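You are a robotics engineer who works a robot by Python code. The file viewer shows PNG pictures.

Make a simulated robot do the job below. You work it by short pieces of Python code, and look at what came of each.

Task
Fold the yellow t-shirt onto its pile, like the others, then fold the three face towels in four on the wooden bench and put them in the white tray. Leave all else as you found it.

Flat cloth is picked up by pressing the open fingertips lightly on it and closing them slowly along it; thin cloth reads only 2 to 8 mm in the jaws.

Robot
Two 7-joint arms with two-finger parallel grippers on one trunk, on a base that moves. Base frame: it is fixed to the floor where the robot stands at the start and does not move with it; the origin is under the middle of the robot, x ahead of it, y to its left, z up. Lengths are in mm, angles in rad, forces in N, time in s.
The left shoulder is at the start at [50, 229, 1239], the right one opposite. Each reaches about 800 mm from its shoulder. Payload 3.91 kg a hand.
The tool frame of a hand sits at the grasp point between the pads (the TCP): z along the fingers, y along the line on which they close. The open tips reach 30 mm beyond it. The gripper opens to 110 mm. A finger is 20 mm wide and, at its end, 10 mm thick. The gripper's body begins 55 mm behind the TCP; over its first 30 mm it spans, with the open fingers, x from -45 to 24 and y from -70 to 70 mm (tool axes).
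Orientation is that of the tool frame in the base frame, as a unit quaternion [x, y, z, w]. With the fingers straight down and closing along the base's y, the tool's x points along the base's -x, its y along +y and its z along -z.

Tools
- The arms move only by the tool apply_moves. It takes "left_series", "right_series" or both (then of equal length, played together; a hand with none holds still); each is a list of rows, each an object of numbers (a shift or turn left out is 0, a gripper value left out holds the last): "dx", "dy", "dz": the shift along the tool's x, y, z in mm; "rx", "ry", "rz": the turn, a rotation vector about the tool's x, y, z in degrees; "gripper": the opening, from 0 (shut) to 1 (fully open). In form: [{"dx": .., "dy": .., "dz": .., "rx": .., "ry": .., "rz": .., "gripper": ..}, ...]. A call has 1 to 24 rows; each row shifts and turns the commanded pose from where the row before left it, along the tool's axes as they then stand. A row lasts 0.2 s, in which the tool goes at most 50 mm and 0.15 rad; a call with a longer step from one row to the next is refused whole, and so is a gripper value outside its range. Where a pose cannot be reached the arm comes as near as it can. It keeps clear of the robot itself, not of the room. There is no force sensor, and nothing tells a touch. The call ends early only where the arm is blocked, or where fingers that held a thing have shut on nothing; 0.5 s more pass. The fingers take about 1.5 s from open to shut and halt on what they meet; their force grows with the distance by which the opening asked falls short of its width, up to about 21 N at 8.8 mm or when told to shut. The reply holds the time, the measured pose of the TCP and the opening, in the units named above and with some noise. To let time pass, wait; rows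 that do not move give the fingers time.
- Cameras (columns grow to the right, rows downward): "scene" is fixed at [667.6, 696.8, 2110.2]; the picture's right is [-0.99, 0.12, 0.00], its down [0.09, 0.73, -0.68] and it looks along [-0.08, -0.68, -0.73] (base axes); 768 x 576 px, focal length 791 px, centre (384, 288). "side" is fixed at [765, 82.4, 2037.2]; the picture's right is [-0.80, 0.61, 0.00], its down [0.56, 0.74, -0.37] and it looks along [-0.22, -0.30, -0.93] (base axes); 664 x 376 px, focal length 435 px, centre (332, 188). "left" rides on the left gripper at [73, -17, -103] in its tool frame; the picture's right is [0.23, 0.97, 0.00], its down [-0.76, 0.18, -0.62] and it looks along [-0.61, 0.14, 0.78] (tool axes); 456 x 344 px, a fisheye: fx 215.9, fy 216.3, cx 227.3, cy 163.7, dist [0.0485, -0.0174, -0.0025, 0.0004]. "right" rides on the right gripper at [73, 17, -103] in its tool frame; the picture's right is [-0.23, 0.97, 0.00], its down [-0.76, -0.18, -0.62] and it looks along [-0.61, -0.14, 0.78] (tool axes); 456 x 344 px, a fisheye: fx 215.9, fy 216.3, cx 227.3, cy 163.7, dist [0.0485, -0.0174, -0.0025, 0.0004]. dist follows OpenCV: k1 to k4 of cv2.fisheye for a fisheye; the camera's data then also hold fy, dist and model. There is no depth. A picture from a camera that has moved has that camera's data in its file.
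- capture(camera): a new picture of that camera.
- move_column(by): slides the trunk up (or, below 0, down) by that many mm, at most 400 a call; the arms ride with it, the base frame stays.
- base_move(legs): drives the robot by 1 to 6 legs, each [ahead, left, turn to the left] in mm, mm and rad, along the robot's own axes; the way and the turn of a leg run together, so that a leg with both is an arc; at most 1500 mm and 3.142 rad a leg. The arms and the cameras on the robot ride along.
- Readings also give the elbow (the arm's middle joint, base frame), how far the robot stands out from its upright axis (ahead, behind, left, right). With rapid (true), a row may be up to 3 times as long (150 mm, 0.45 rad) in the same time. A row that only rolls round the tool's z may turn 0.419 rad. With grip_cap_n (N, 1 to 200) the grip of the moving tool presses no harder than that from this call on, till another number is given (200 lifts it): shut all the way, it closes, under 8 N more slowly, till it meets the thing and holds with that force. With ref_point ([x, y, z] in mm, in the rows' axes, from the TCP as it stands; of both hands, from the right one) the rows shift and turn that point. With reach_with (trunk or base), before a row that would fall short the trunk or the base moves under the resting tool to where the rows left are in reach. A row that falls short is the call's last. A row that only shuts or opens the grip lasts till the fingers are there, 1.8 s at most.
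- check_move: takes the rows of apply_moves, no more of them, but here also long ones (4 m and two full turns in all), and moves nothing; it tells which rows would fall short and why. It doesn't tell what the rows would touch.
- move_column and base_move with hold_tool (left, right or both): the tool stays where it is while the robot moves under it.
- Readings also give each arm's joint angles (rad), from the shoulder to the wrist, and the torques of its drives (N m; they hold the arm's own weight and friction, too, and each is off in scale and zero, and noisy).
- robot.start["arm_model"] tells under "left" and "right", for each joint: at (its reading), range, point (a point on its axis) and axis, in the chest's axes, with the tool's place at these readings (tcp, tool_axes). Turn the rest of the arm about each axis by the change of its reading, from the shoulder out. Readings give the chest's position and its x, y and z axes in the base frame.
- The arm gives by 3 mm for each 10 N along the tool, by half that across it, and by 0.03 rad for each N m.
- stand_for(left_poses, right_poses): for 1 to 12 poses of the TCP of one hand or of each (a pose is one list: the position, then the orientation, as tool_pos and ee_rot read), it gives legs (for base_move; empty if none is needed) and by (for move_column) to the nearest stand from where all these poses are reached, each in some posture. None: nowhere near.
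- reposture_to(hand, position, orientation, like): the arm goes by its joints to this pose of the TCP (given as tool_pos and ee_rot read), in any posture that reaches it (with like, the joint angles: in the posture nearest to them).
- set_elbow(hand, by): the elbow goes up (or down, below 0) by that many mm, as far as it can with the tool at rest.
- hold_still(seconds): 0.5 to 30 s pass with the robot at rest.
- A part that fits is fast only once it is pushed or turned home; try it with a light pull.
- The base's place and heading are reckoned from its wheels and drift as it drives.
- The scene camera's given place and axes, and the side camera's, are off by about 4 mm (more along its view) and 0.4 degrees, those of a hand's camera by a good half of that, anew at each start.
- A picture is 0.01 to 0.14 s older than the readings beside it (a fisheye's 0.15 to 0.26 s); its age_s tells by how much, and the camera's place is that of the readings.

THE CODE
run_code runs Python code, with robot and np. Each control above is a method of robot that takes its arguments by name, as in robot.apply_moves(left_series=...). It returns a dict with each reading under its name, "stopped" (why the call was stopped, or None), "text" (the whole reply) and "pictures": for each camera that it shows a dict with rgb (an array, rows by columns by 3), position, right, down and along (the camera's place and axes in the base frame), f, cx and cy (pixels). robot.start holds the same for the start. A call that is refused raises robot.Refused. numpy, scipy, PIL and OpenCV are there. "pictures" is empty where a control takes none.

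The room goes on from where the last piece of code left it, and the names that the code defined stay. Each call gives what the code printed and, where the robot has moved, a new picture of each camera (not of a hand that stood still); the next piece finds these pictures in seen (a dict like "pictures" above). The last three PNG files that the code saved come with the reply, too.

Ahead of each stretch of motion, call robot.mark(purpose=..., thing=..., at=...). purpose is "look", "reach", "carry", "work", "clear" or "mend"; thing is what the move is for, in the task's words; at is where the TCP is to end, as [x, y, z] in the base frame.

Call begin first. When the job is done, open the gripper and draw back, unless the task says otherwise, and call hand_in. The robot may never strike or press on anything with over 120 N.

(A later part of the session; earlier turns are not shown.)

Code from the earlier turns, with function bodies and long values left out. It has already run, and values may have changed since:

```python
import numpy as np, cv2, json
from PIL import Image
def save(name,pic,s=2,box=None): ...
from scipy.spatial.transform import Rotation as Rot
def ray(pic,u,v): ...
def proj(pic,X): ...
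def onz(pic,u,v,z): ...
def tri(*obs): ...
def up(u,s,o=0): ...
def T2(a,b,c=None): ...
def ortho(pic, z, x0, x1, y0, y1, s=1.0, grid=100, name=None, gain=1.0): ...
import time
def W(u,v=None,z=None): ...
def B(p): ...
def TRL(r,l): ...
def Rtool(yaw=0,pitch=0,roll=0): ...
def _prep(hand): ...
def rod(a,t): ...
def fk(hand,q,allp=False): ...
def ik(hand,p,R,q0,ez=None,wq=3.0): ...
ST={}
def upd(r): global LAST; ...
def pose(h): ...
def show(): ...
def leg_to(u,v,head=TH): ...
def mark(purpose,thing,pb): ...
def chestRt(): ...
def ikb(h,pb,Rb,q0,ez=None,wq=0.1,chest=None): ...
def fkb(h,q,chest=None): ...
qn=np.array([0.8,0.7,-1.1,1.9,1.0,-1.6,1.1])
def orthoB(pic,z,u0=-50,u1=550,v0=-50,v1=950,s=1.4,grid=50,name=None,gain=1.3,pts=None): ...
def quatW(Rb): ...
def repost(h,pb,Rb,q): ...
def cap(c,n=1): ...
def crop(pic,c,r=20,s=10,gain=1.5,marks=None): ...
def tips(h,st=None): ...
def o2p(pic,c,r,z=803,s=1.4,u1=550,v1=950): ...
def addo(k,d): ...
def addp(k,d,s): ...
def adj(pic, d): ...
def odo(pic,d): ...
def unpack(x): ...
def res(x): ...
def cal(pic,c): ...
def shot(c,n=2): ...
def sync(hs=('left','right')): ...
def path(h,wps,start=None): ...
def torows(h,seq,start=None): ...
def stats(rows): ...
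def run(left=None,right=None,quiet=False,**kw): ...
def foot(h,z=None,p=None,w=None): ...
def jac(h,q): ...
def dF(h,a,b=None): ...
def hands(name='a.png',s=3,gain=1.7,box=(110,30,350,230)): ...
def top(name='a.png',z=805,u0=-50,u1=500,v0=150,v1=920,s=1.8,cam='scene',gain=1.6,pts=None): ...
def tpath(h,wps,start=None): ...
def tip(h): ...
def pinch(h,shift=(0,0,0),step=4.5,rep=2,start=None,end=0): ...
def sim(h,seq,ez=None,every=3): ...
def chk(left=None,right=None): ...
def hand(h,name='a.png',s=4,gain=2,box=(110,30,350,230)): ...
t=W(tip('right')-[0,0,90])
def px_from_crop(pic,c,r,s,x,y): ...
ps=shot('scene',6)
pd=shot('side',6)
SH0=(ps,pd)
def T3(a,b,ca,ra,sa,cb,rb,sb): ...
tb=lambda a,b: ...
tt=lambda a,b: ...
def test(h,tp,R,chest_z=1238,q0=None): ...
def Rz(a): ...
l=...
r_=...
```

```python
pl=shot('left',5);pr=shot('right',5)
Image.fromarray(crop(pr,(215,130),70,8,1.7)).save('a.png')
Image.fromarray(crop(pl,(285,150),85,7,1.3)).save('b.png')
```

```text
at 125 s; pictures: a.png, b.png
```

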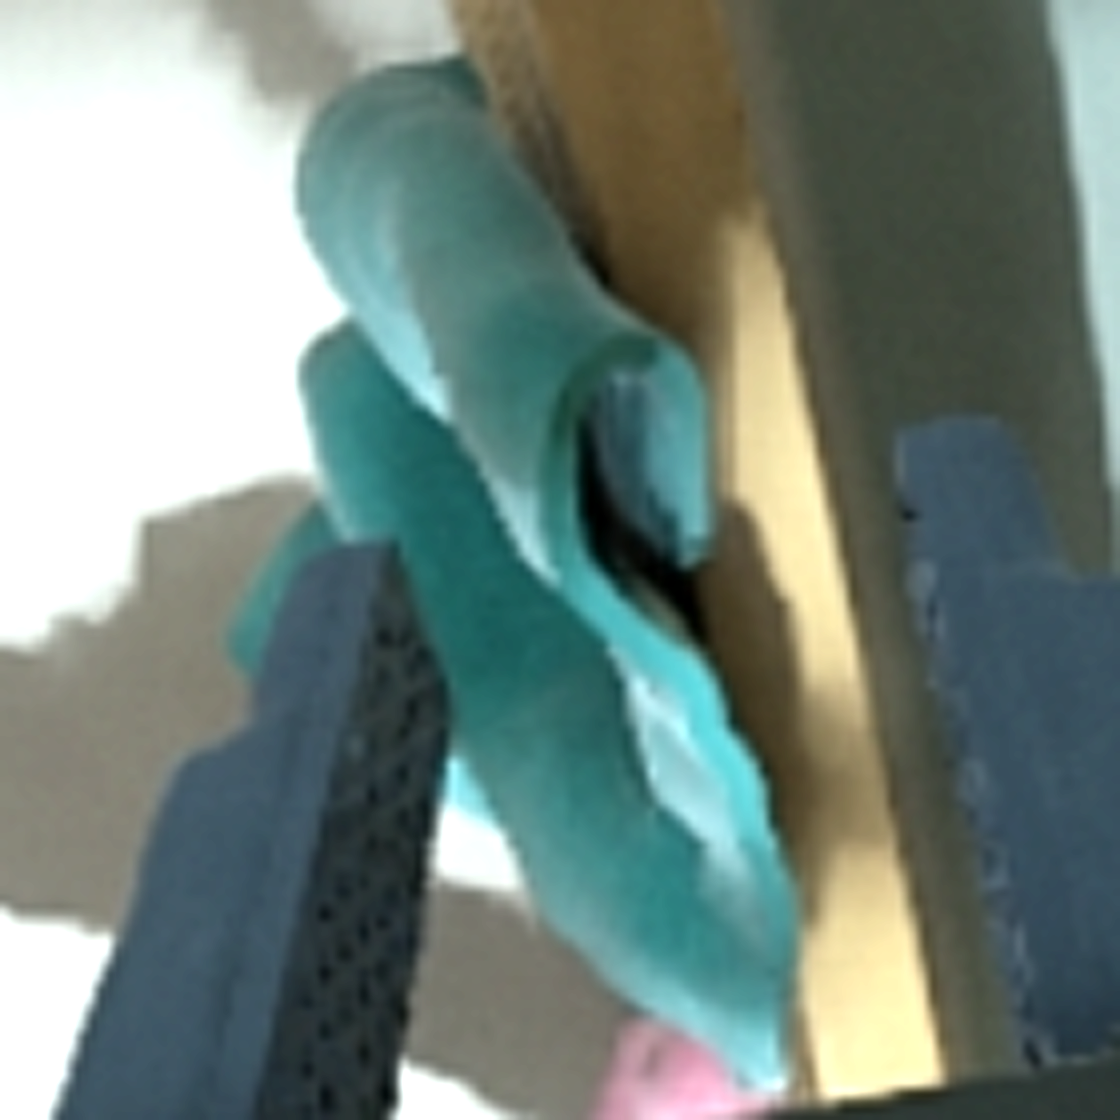

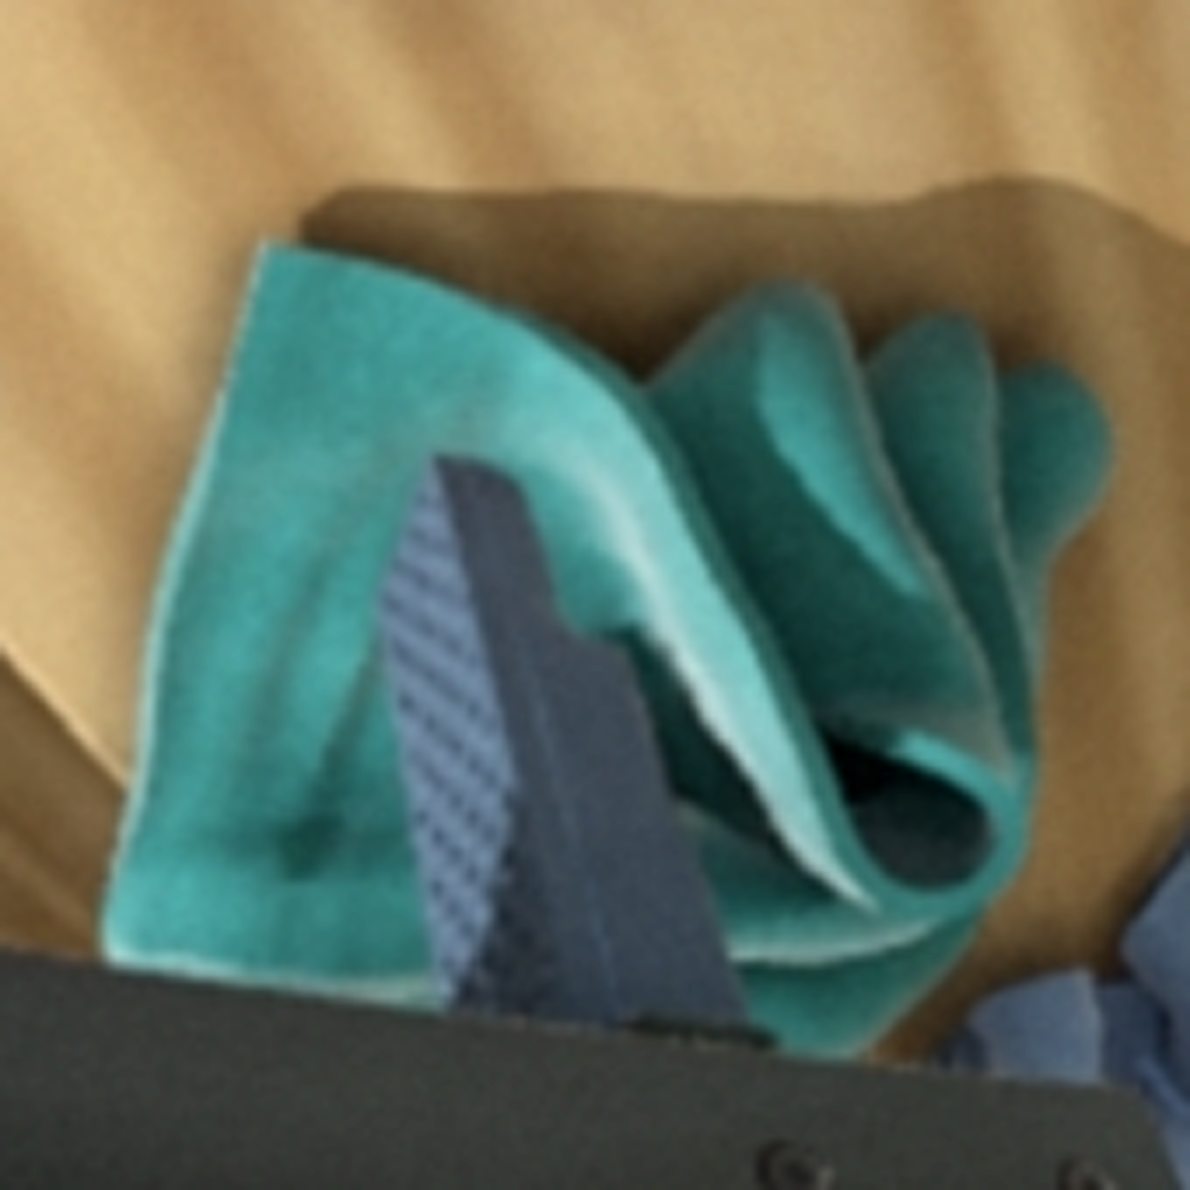

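```python
def pc(pic,c,r,s,xy): return (pic,*px_from_crop(pic,c,r,s,*xy))
def triB(*obs): X,e=tri(*obs);return B(X).round(1),e
ps0,pd0=SH0
print('B',triB(pc(pl,(285,150),85,7,(265,243)),pc(ps0,(160,340),90,4,(247,623))))
print('hole',triB(pc(pl,(285,150),85,7,(920,840)),pc(ps0,(160,340),90,4,(226,245))))
print('A',triB(pc(pr,(215,130),70,8,(600,335)),pc(ps0,(160,340),90,4,(693,212))))
for z in(1222,1226,1230): print(z,B(onz(*pc(pl,(285,150),85,7,(265,243)),z)),'shelf edge',B(onz(pl,100,55,z)),B(onz(pl,200,160,z)))
Image.fromarray(np.hstack([orthoB(p,1230,180,420,600,820,3,gain=1.3) for p in(pl,ps0)])).save('a.png')
```

```text
B (array([ 291.2,  745.2, 1241.8]), [1.3, 1.3])
hole (array([ 321.3,  645.6, 1306.2]), [2.5, 2.5])
A (array([ 201.1,  545.5, 1232.9]), [2.0, 2.0])
1222 [ 291.934  737.107 1222.   ] shelf edge [ 213.044  857.486 1222.   ] [ 219.432  704.294 1222.   ]
1226 [ 291.67   738.505 1226.   ] shelf edge [ 214.257  856.632 1226.   ] [ 220.525  706.306 1226.   ]
1230 [ 291.407  739.903 1230.   ] shelf edge [ 215.47   855.777 1230.   ] [ 221.618  708.319 1230.   ]
at 125 s; pictures: a.png
```

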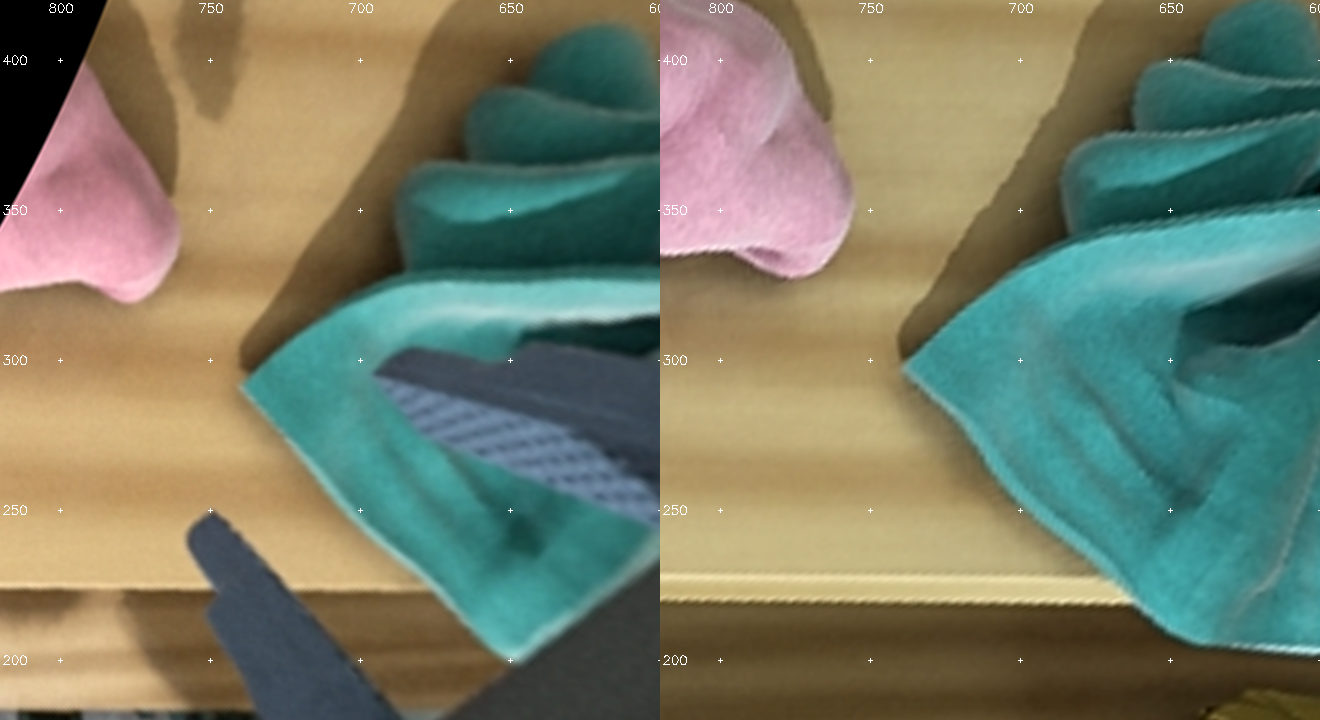

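```python
A0=dict(ST)
l=tpath('left',[(3,(288,721,1252),Rtool(-139,0),36),(2,(288.5,720,1226),None,None)])
chk(l)
mark('reach','teal face towel',l[-1][0])
run(l);print(tip('left'),dF('left',A0));hand('left',gain=1.3)
```

```text
left 5 (np.float64(23.0), np.float64(0.083))
every row is in reach
left at [ 287.6  720.2 1260. ] err [-0.9  0.2  4. ] rot [-0.004 -0.009  0.003] open 35.5 elb [  70.  900. 1345.] q [ 1.92  0.23 -1.46  0.94  1.74 -1.91 -1.66] tq [11.88, -0.18, 3.43, 0.25, 0.17, -0.07, 0.07]
t 126.5 chest [-268.  619. 1239.]
[ 287.9  720.  1230. ] [ 4.8 -1.2  4.7]
at 127 s; pictures: scene, left, side, a.png
```

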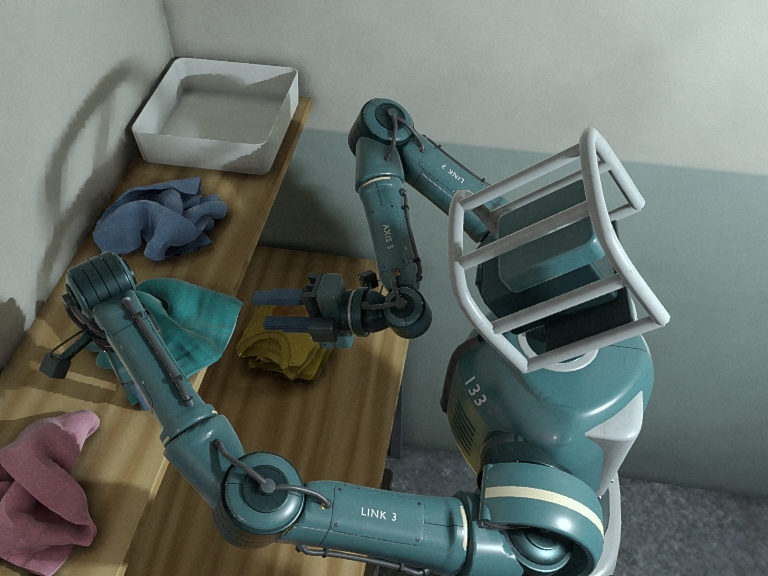

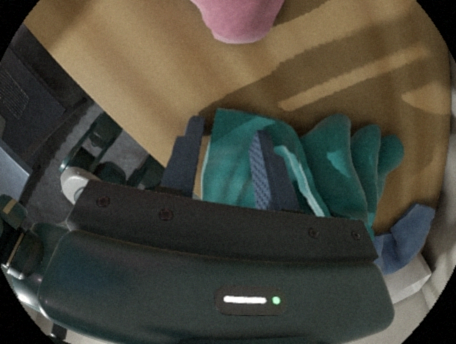

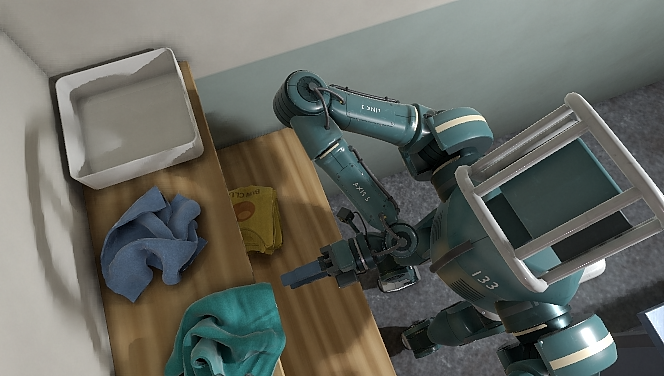

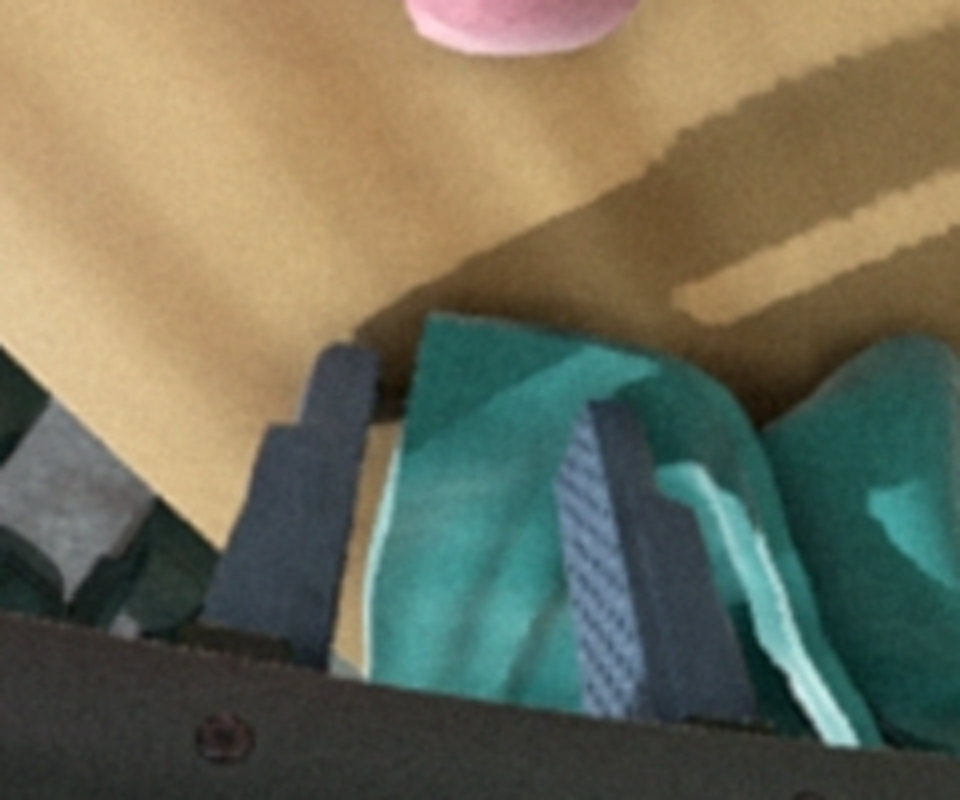

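```python
n_=np.array([0.656,-0.755,0])
l=pinch('left',13*n_,step=6,rep=2)
l+=tpath('left',[(3,(290,715,1268),Rtool(-137,4),None)],l[-1])
mark('carry','teal face towel',l[-1][0])
run(l);hand('left',gain=1.3)
```

```text
left at [ 287.7  714.3 1298.4] err [-0.2 -0.7  0.5] rot [ 0.005  0.001 -0.001] open 6.7 elb [  61.  888. 1369.] q [ 2.    0.19 -1.48  0.88  1.76 -1.92 -1.66] tq [15.4, 0.07, 4.62, -1.2, -0.07, 0.0, 0.06]
t 130.6 chest [-267.  620. 1238.]
at 131 s; pictures: scene, left, side, a.png
```

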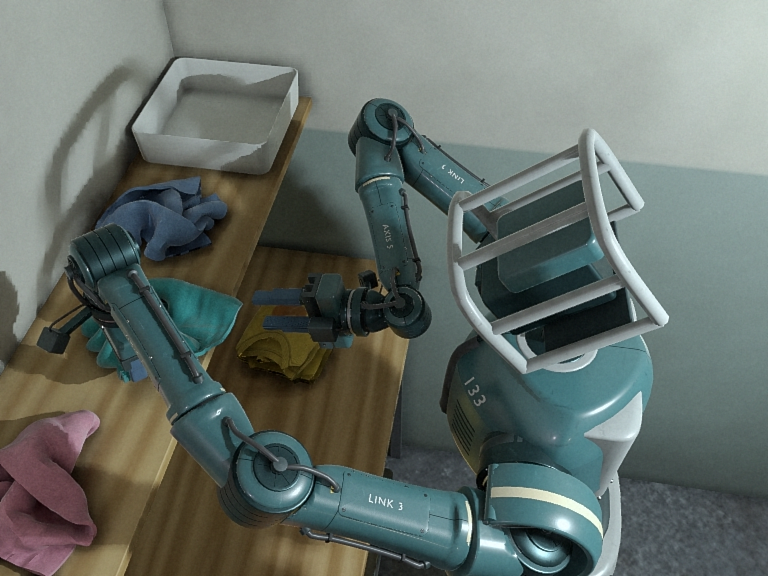

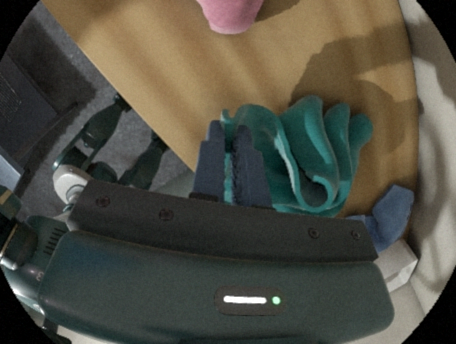

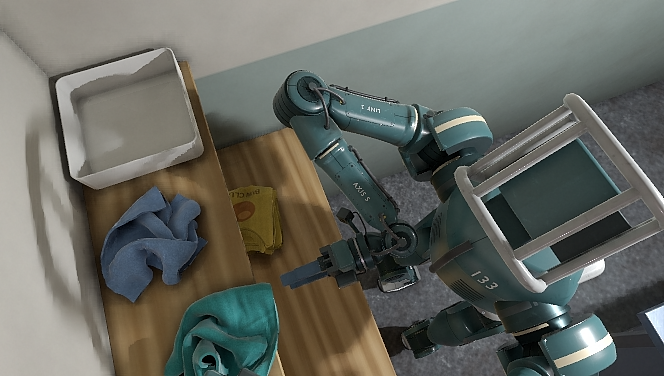

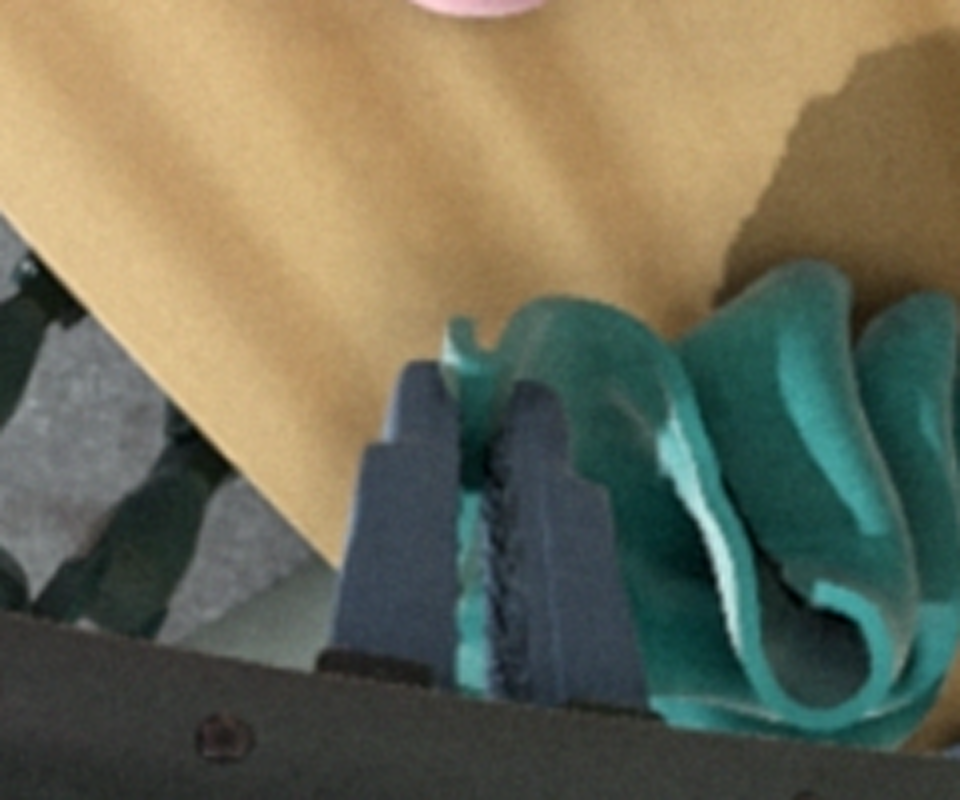

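```python
l=tpath('left',[(4,(225,760,1300),Rtool(-115,20),None),(5,(190,825,1310),Rtool(-90,38),None)])
chk(l)
mark('carry','teal face towel',l[-1][0])
run(l)
pl=shot('left',3);pr=shot('right',3);ps=shot('scene',3);pd=shot('side',3)
Image.fromarray(np.hstack([crop(pr,(215,140),70,5,1.7),crop(ps,(190,360),87,4,1.5)[[*range(696),0,0,0,0]]])).save('a.png')
```

```text
left 9 (np.float64(26.5), np.float64(0.118))
every row is in reach
left at [ 170.5  823.7 1334.8] err [-1.  -1.3  1.2] rot [0.    0.002 0.004] open 4.6 elb [ -53. 1079. 1367.] q [ 2.22  0.9  -1.47  1.98  1.6  -1.66 -0.48] tq [9.55, -3.23, 4.9, -3.13, -0.48, 0.22, 0.14]
t 133.0 chest [-268.  619. 1239.]
at 134 s; pictures: scene, left, side, a.png
```

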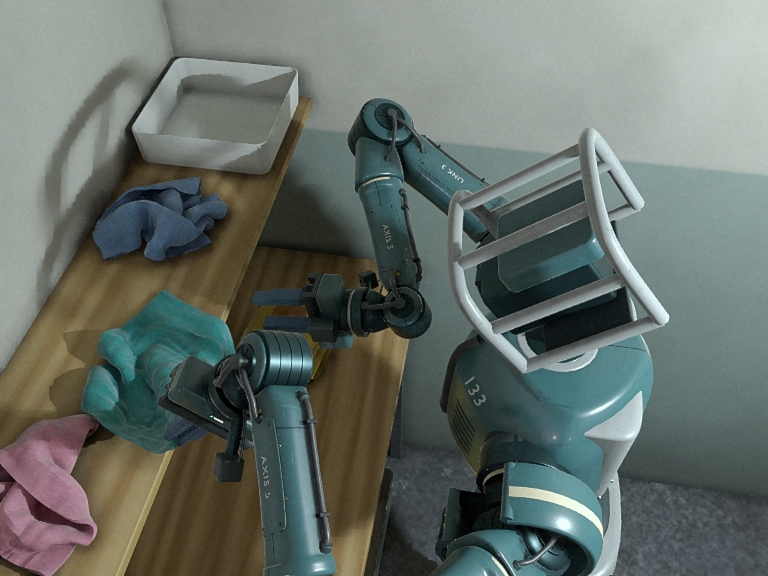

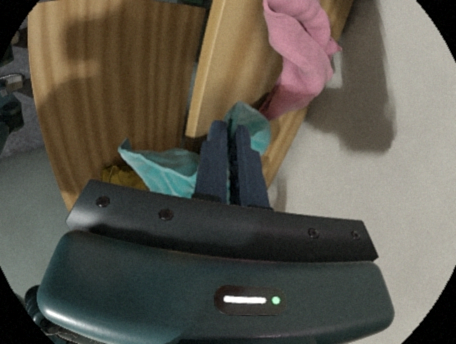

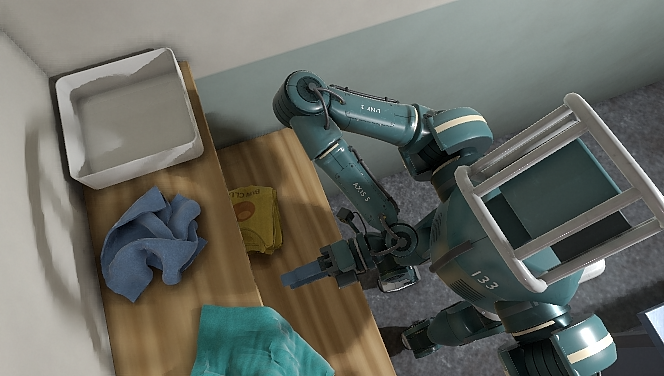

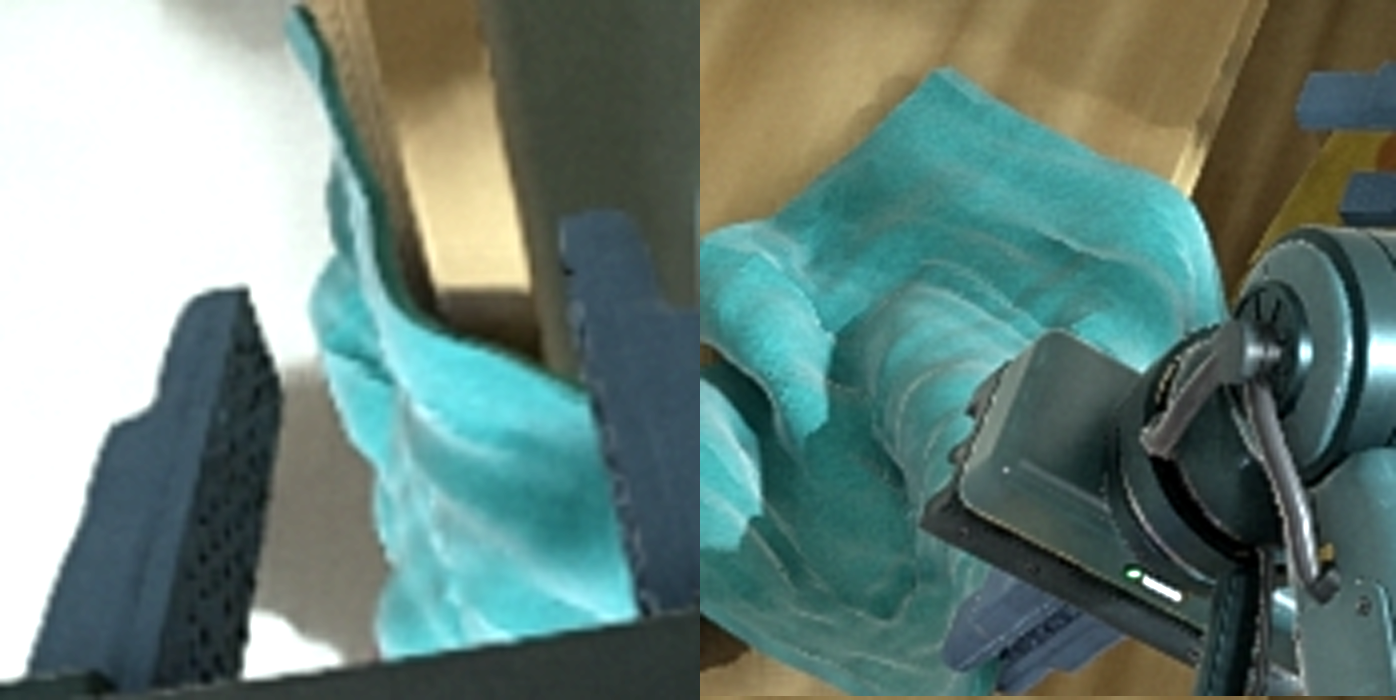

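```python
pl=shot('left',4);pr=shot('right',3);ps=shot('scene',3);pd=shot('side',4)
Image.fromarray(np.hstack([crop(pl,(165,165),60,6,1.5),crop(pd,(300,340),45,8,1.4)])).save('a.png')
Image.fromarray(np.hstack([crop(pr,(260,150),90,4,1.7),crop(ps,(210,380),90,4,1.5)])).save('b.png')
```

```text
at 134 s; pictures: a.png, b.png
```

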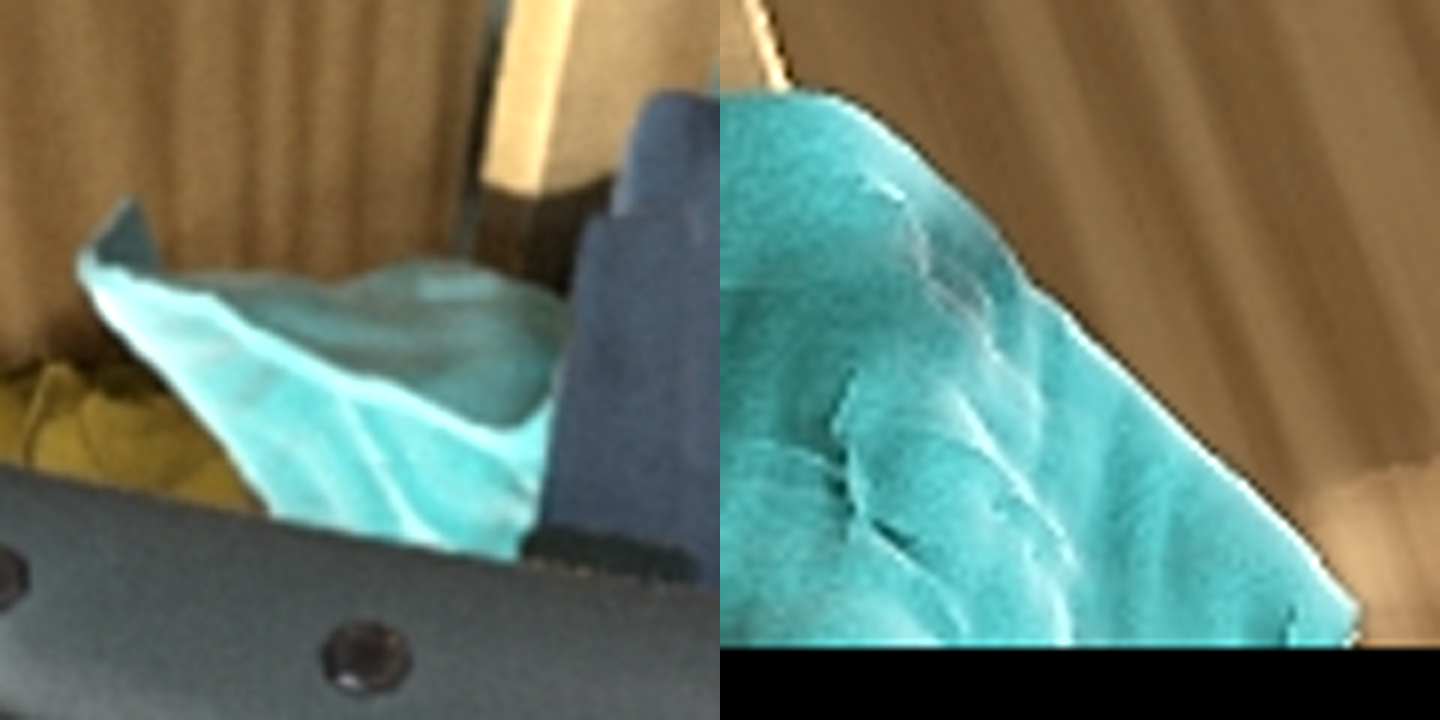

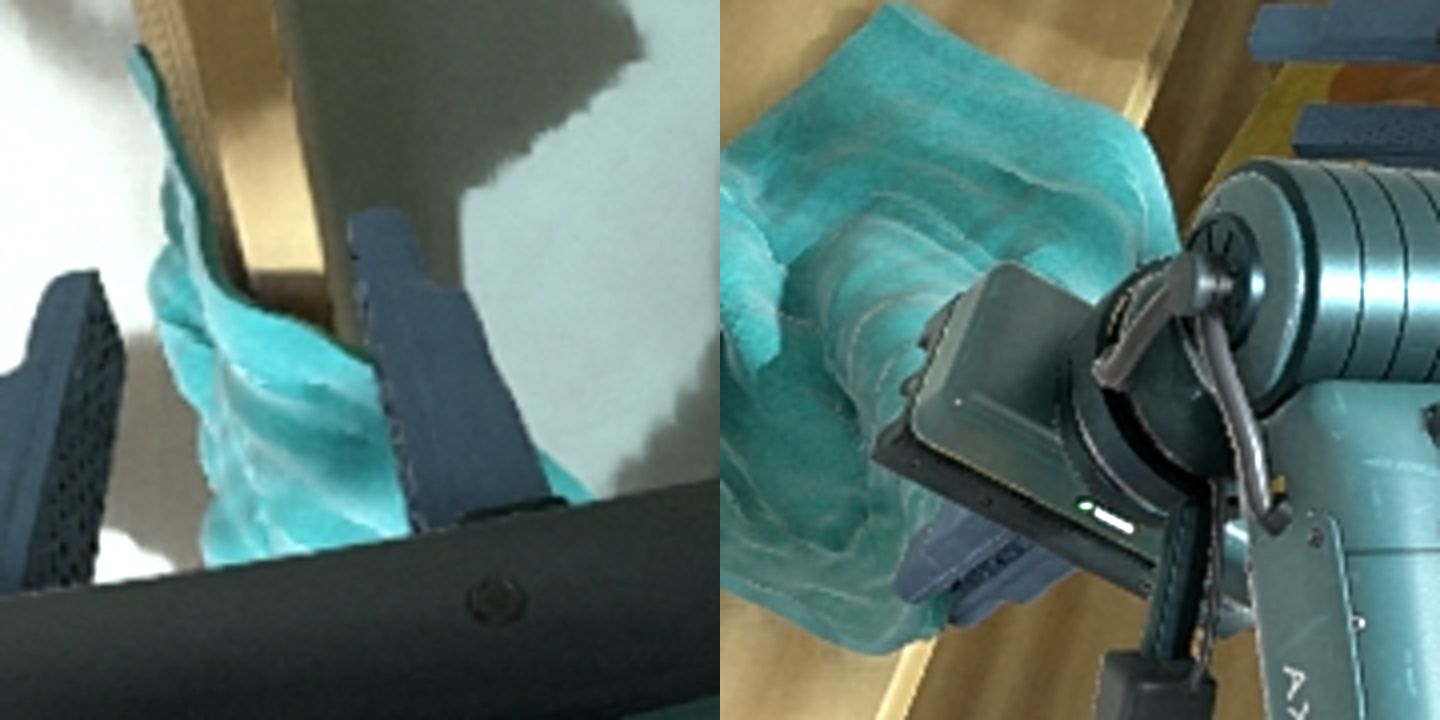

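```python
print('kink',triB(pc(pl,(165,165),60,6,(80,265)),pc(pd,(300,340),45,8,(1358-720,612))))
print('C',triB(pc(pr,(260,150),90,4,(136,45)),pc(ps,(210,380),90,4,(890-720,3)),(pd,203,305)))
def rayz(pic,px,zs): return [B(onz(pic,*px,z)).round().tolist() for z in zs]
print('tip ray',rayz(pl,px_from_crop(pl,(165,165),60,6,128,197),(1040,1060,1080,1100,1120)))
print('kink ray',rayz(pl,px_from_crop(pl,(165,165),60,6,80,265),(1040,1060,1080,1100,1120)))
print('edge ray',rayz(pl,px_from_crop(pl,(165,165),60,6,200,420),(1100,1130,1160)))
print('side edge',rayz(pd,px_from_crop(pd,(300,340),45,8,1190-720,440),(1100,1130,1160)),rayz(pd,px_from_crop(pd,(300,340),45,8,1030-720,285),(1160,1190,1210)))
print(tip('left'),B(pl['position']))
```

```text
kink (array([ 142.6,  726.9, 1178.8]), [0.7, 0.7])
C (array([ 323.8,  543.5, 1234.7]), [3.9, 2.8, 2.5])
tip ray [[189.0, 647.0, 1040.0], [184.0, 660.0, 1060.0], [179.0, 674.0, 1080.0], [174.0, 688.0, 1100.0], [169.0, 701.0, 1120.0]]
kink ray [[171.0, 623.0, 1040.0], [167.0, 638.0, 1060.0], [162.0, 653.0, 1080.0], [158.0, 668.0, 1100.0], [154.0, 683.0, 1120.0]]
edge ray [[193.0, 596.0, 1100.0], [183.0, 625.0, 1130.0], [174.0, 655.0, 1160.0]]
side edge [[168.0, 677.0, 1100.0], [168.0, 678.0, 1130.0], [167.0, 679.0, 1160.0]] [[191.0, 633.0, 1160.0], [189.0, 635.0, 1190.0], [188.0, 637.0, 1210.0]]
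[ 188.9  823.8 1311.1] [  94.477  896.388 1406.974]
at 134 s; pictures: none, as the robot has not moved
```

```python
l=tpath('left',[(4,(185,820,1325),None,None),(7,(110,760,1320),Rtool(-90,25),None),(5,(100,740,1265),Rtool(-90,18),None)])
r_=tpath('right',[(6,(140,490,1140),Rtool(90,50,25),None),(10,(100,520,1010),Rtool(90,0,70),70)])
_=sim('left',l);_=sim('right',r_)
chk(l,r_)
mark('carry','teal face towel',l[-1][0])
run(l,r_)
time.sleep(2)
pl=shot('left',2);pr=shot('right',3);ps=shot('scene',3);pd=shot('side',2)
t=W(100,720,1050)
Image.fromarray(np.hstack([crop(pr,(228,140),100,4,1.5),crop(ps,proj(ps,t),100,4,1.6)])).save('a.png')
```

```text
left 2 [ 2.24  0.88 -1.46  1.96  1.62 -1.68 -0.49] 0.0 elb [ -53. 1075. 1373.] wr [  52.  822. 1497.]
left 5 [ 2.26  0.84 -1.45  1.94  1.7  -1.73 -0.45] 0.0 elb [ -49. 1066. 1383.] wr [  45.  808. 1506.]
left 8 [ 2.3   0.76 -1.42  1.96  1.85 -1.79 -0.32] 0.0 elb [ -42. 1047. 1401.] wr [  22.  777. 1515.]
left 11 [ 2.31  0.69 -1.42  1.94  1.95 -1.81 -0.26] 0.0 elb [ -34. 1031. 1410.] wr [  19.  755. 1517.]
left 14 [ 2.25  0.67 -1.44  1.99  1.96 -1.76 -0.2 ] 0.0 elb [ -22. 1026. 1402.] wr [  27.  743. 1488.]
left 15 [ 2.23  0.67 -1.46  2.01  1.96 -1.74 -0.18] 0.0 elb [ -18. 1026. 1396.] wr [  32.  740. 1474.]
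right 2 [ 1.07  0.47 -0.89  2.49  0.34 -1.99 -0.27] 26.4 elb [  38.  263. 1115.] wr [ -20.  503. 1287.]
right 5 [ 0.66  0.33 -0.36  2.49  0.52 -1.99 -0.53] 30.5 elb [ -22.  296. 1017.] wr [   7.  436. 1281.]
right 8 [ 0.34  0.09  0.06  2.49  0.76 -1.99 -0.87] 11.2 elb [-96. 362. 954.] wr [  14.  370. 1234.]
right 11 [ 0.21  0.02  0.24  2.36  1.07 -1.99 -0.97] 0.0 elb [-135.  379.  940.] wr [  40.  329. 1179.]
right 14 [ 0.16  0.01  0.27  2.1   1.31 -1.99 -1.04] 0.0 elb [-149.  383.  936.] wr [  85.  312. 1111.]
right 15 [ 0.15  0.    0.26  2.01  1.37 -1.99 -1.06] 0.0 elb [-151.  384.  935.] wr [ 100.  313. 1085.]
left 16 (np.float64(17.6), np.float64(0.032))
right 16 (np.float64(23.7), np.float64(0.116))
right hand would fall short: row 2, 3, 4, 5, 6, 7, 8 (row 2: joint 4 at its end (1 is at the shoulder); short by 21.0 mm and 0.105 rad; another posture of the arm reaches the last pose; with reach_with the robot looks for a place from which the rows are in reach)
Traceback (most recent call last):
  File "code57", line 5, in <module>
    chk(l,r_)
    ~~~^^^^^^
  File "code37", line 10, in chk
    if not t.startswith('every row'): raise RuntimeError('not in reach')
                                      ^^^^^^^^^^^^^^^^^^^^^^^^^^^^^^^^^^
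RuntimeError: not in reach
at 134 s; pictures: scene, side
```

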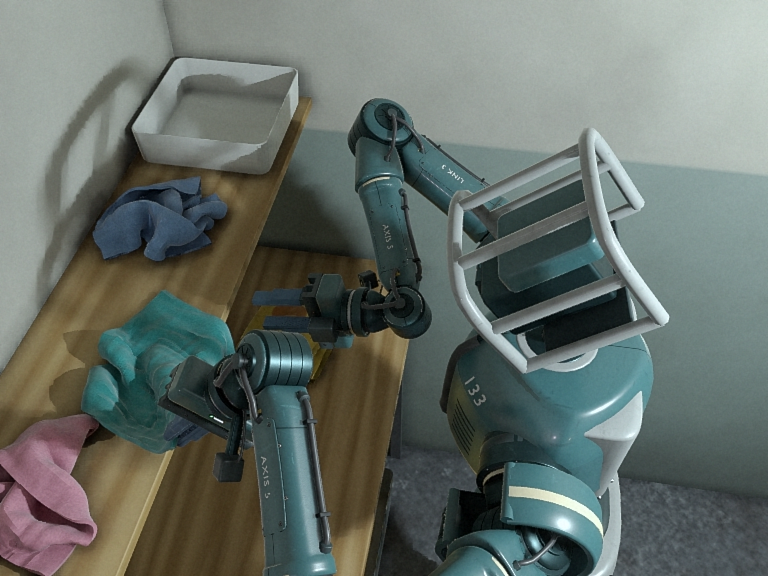

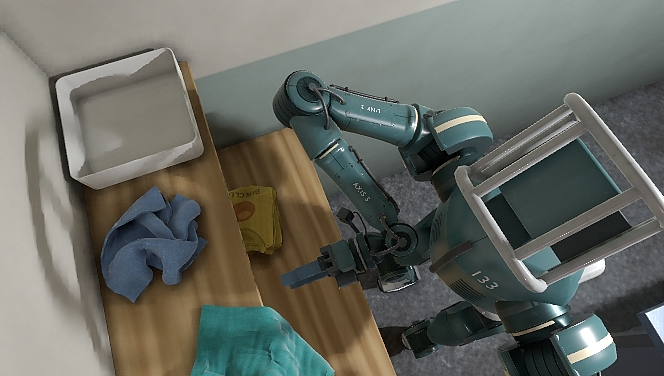

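```python
l=tpath('left',[(5,(185,820,1325),None,None),(7,(110,760,1320),Rtool(-90,25),None),(6,(100,740,1265),Rtool(-90,18),None)])
r_=tpath('right',[(4,(184,548,1195),Rtool(90,55,0),None),(6,(175,530,1100),Rtool(90,24,30),None),(8,(105,520,1010),Rtool(90,0,70),70)])
chk(l,r_)
mark('carry','teal face towel',l[-1][0])
run(l,r_)
time.sleep(2)
pl=shot('left',2);pr=shot('right',3);ps=shot('scene',3);pd=shot('side',2)
t=W(100,720,1050)
Image.fromarray(np.hstack([crop(pr,(228,140),100,4,1.5),crop(ps,proj(ps,t),100,4,1.6)])).save('a.png')
```

```text
left 18 (np.float64(17.9), np.float64(0.032))
right 18 (np.float64(17.2), np.float64(0.125))
every row is in reach
left at [  90.3  739.2 1294.7] err [-0.4 -0.8  1.2] rot [0.003 0.002 0.003] open 4.3 elb [ -19. 1025. 1398.] q [ 2.24  0.67 -1.47  2.01  1.96 -1.74 -0.18] tq [9.29, -0.99, 5.02, -3.26, -0.14, 0.07, 0.0]
right at [ 105.1  492.8 1019.3] err [ 0.1  1.  -1. ] rot [ 0.002 -0.001 -0.004] open 70.1 elb [-105.  111. 1160.] q [ 0.93  1.18 -1.34  1.99  2.5  -0.71 -1.53] tq [8.65, 4.05, 4.86, 2.54, 0.55, -0.01, 0.1]
t 138.2 chest [-268.  620. 1238.]
at 139 s; pictures: scene, right, left, side, a.png
```

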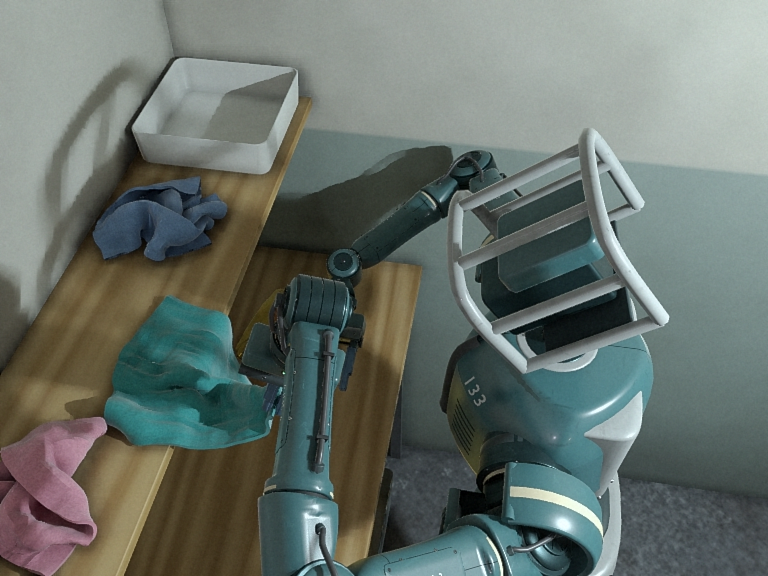

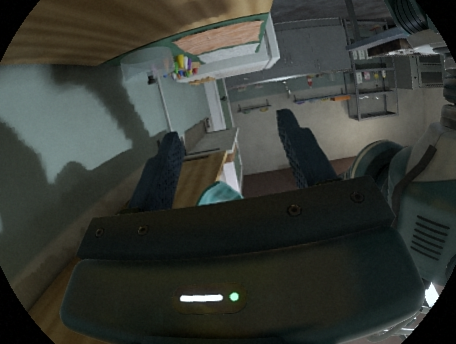

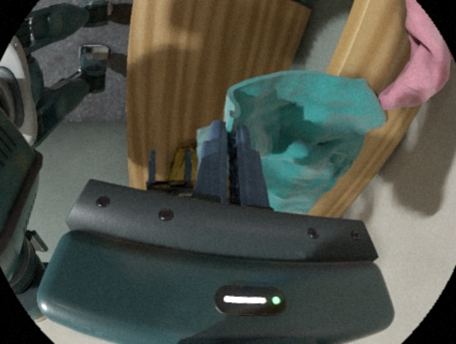

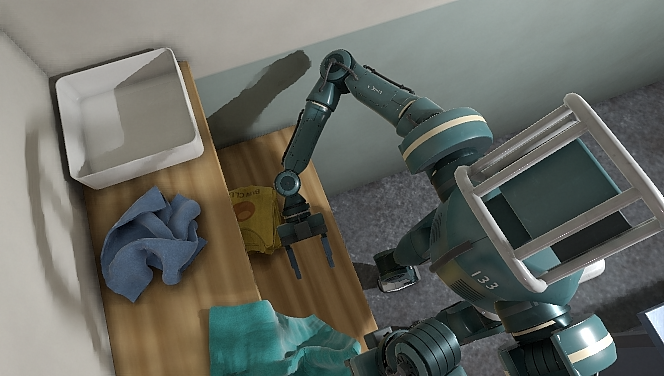

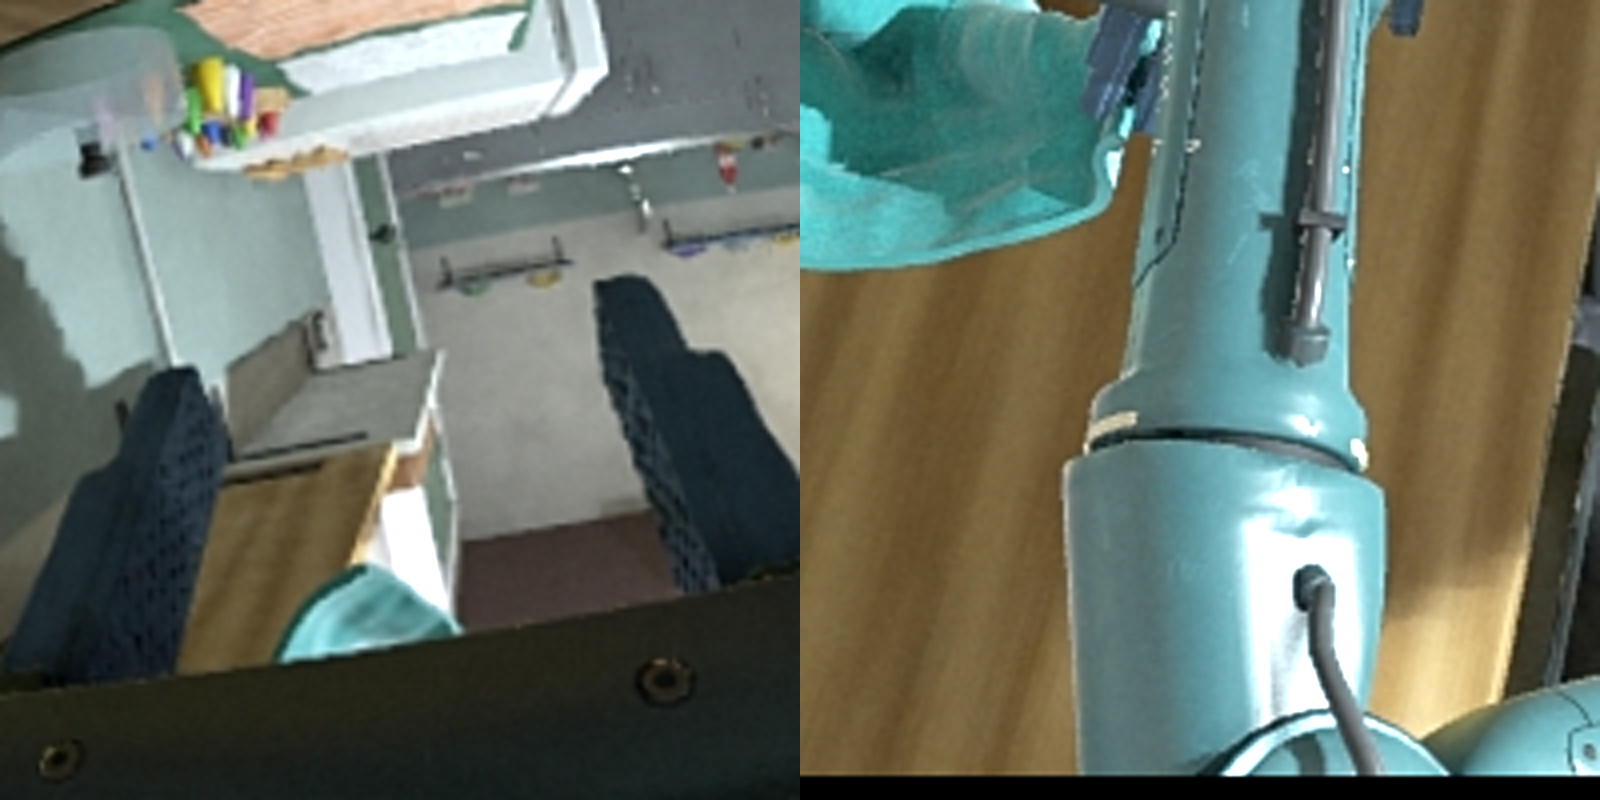

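```python
pl=shot('left',4);pr=shot('right',3);ps=shot('scene',3);pd=shot('side',4)
Image.fromarray(np.vstack([np.hstack([crop(pl,(230,140),60,6,1.3),crop(pd,(310,335),60,6,1.3)]),np.hstack([crop(pr,(225,190),30,12,1.3),crop(ps,(230,380),90,4,1.4)])])).save('a.png')
```

```text
at 139 s; pictures: a.png
```

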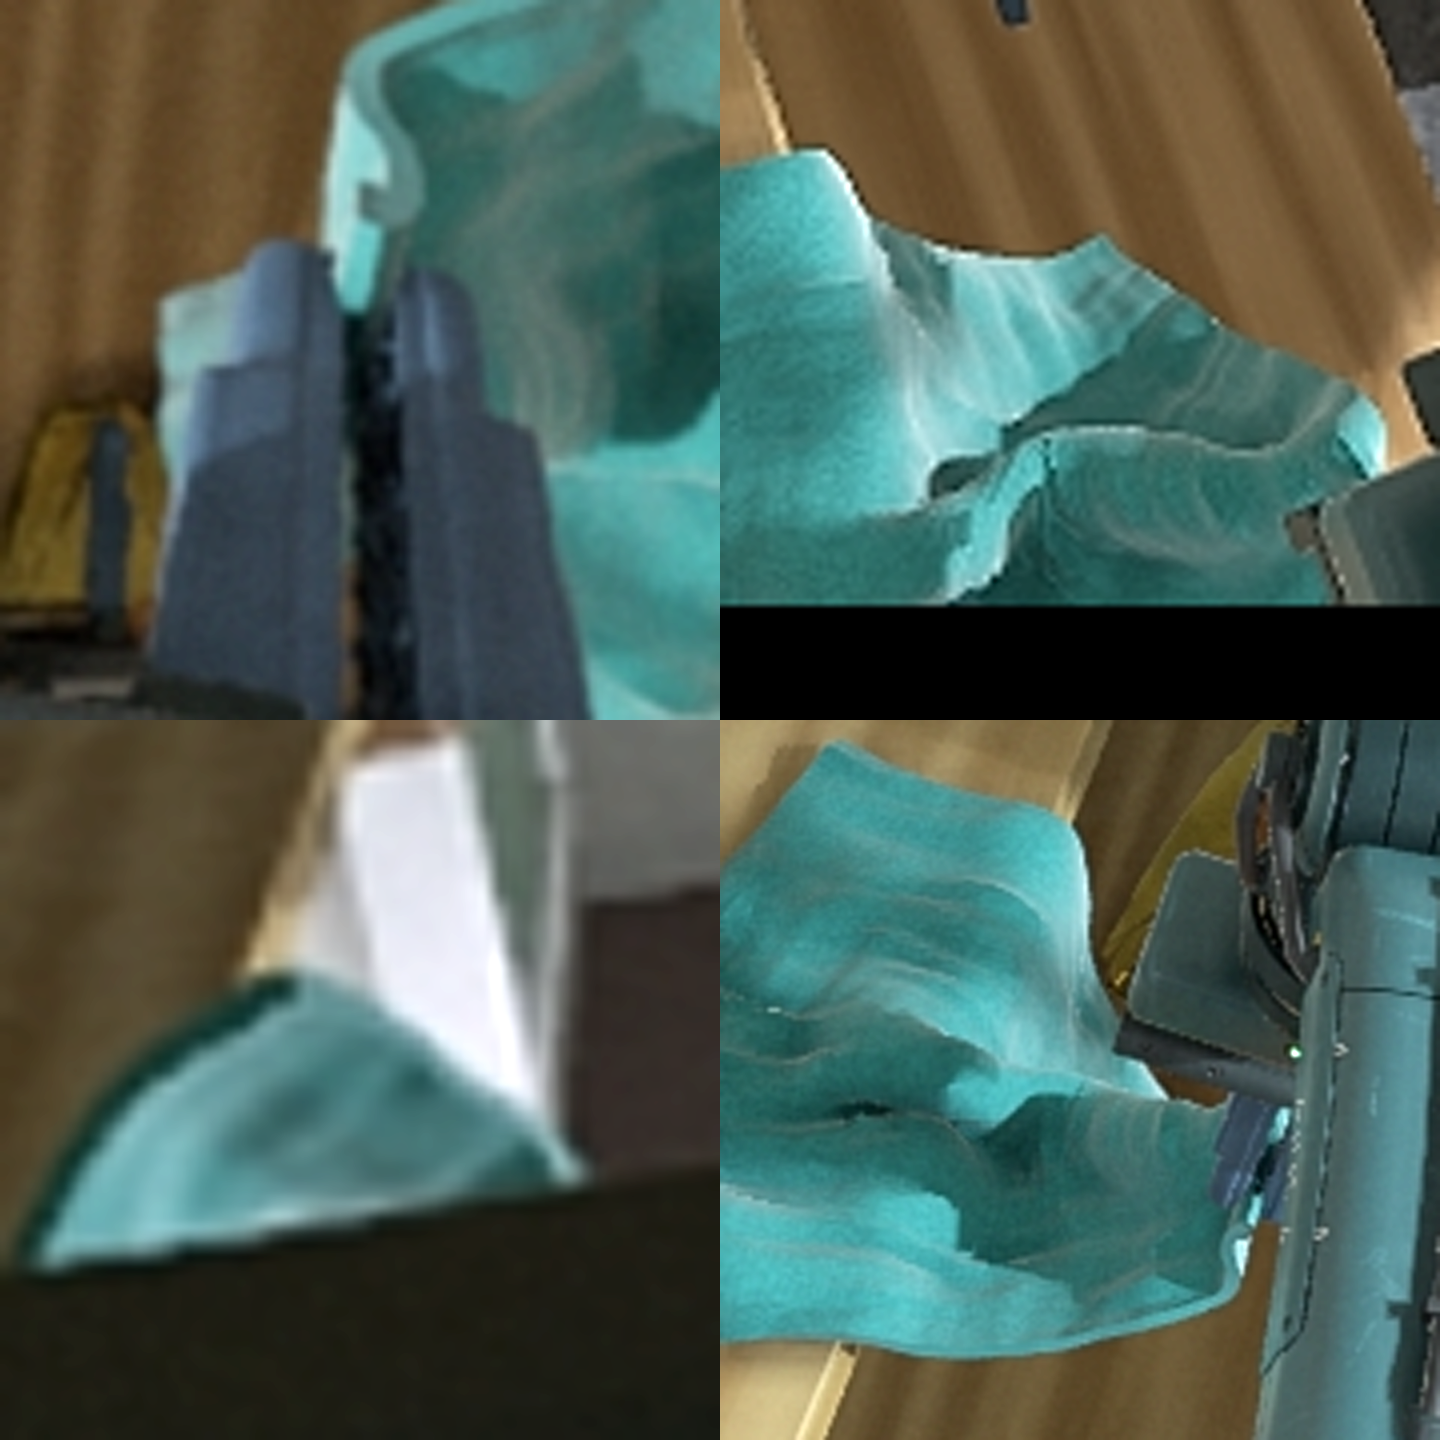

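```python
oL=pc(pl,(230,140),60,6,(162,298));oD=pc(pd,(310,335),60,6,(1102-720,236));oR=pc(pr,(225,190),30,12,(300,975-720))
print(triB(oL,oD),triB(oR,oD),triB(oL,oR),triB(oL,oD,oR))
def cross(picA,pxA,picB,polyB):
    """3D point where the ray of pxA meets the polyline seen in picB"""
    best=None
    for a,b in zip(polyB[:-1],polyB[1:]):
        for s in np.linspace(0,1,21):
            X,e=tri((picA,*pxA),(picB,*(np.array(a)*(1-s)+np.array(b)*s)))
            if best is None or e[0]<best[1]: best=(B(X).round(),e[0])
    return best
f=lambda xy:px_from_crop(pd,(310,335),60,6,xy[0]-720,xy[1])
AC=[f(x) for x in[(1102,236),(1050,258),(960,250),(870,218),(825,152)]];AB=[f(x) for x in[(1102,236),(1215,318),(1350,385),(1385,430)]]
g=lambda xy:px_from_crop(pr,(225,190),30,12,xy[0],xy[1]-720)
for xy in[(200,1020),(100,1120),(25,1250)]: print('AC',cross(pr,g(xy),pd,AC))
for xy in[(400,1030),(570,1160)]: print('AB',cross(pr,g(xy),pd,AB))
```

```text
(array([ 143.4,  605.4, 1046. ]), [1.8, 1.8]) (array([ 139.6,  611. , 1081.9]), [5.4, 5.4]) (array([ 133.9,  626.1, 1085.4]), [3.5, 3.5]) (array([ 137.8,  614.7, 1078.1]), [8.8, 8.7, 5.5])
AC (array([ 145.,  610., 1084.]), 0.1)
AC (array([ 159.,  611., 1094.]), 0.2)
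AC (array([ 171.,  610., 1107.]), 0.2)
AB (array([ 129.,  635., 1100.]), 0.3)
AB (array([ 116.,  656., 1130.]), 0.1)
at 139 s; pictures: none, as the robot has not moved
```

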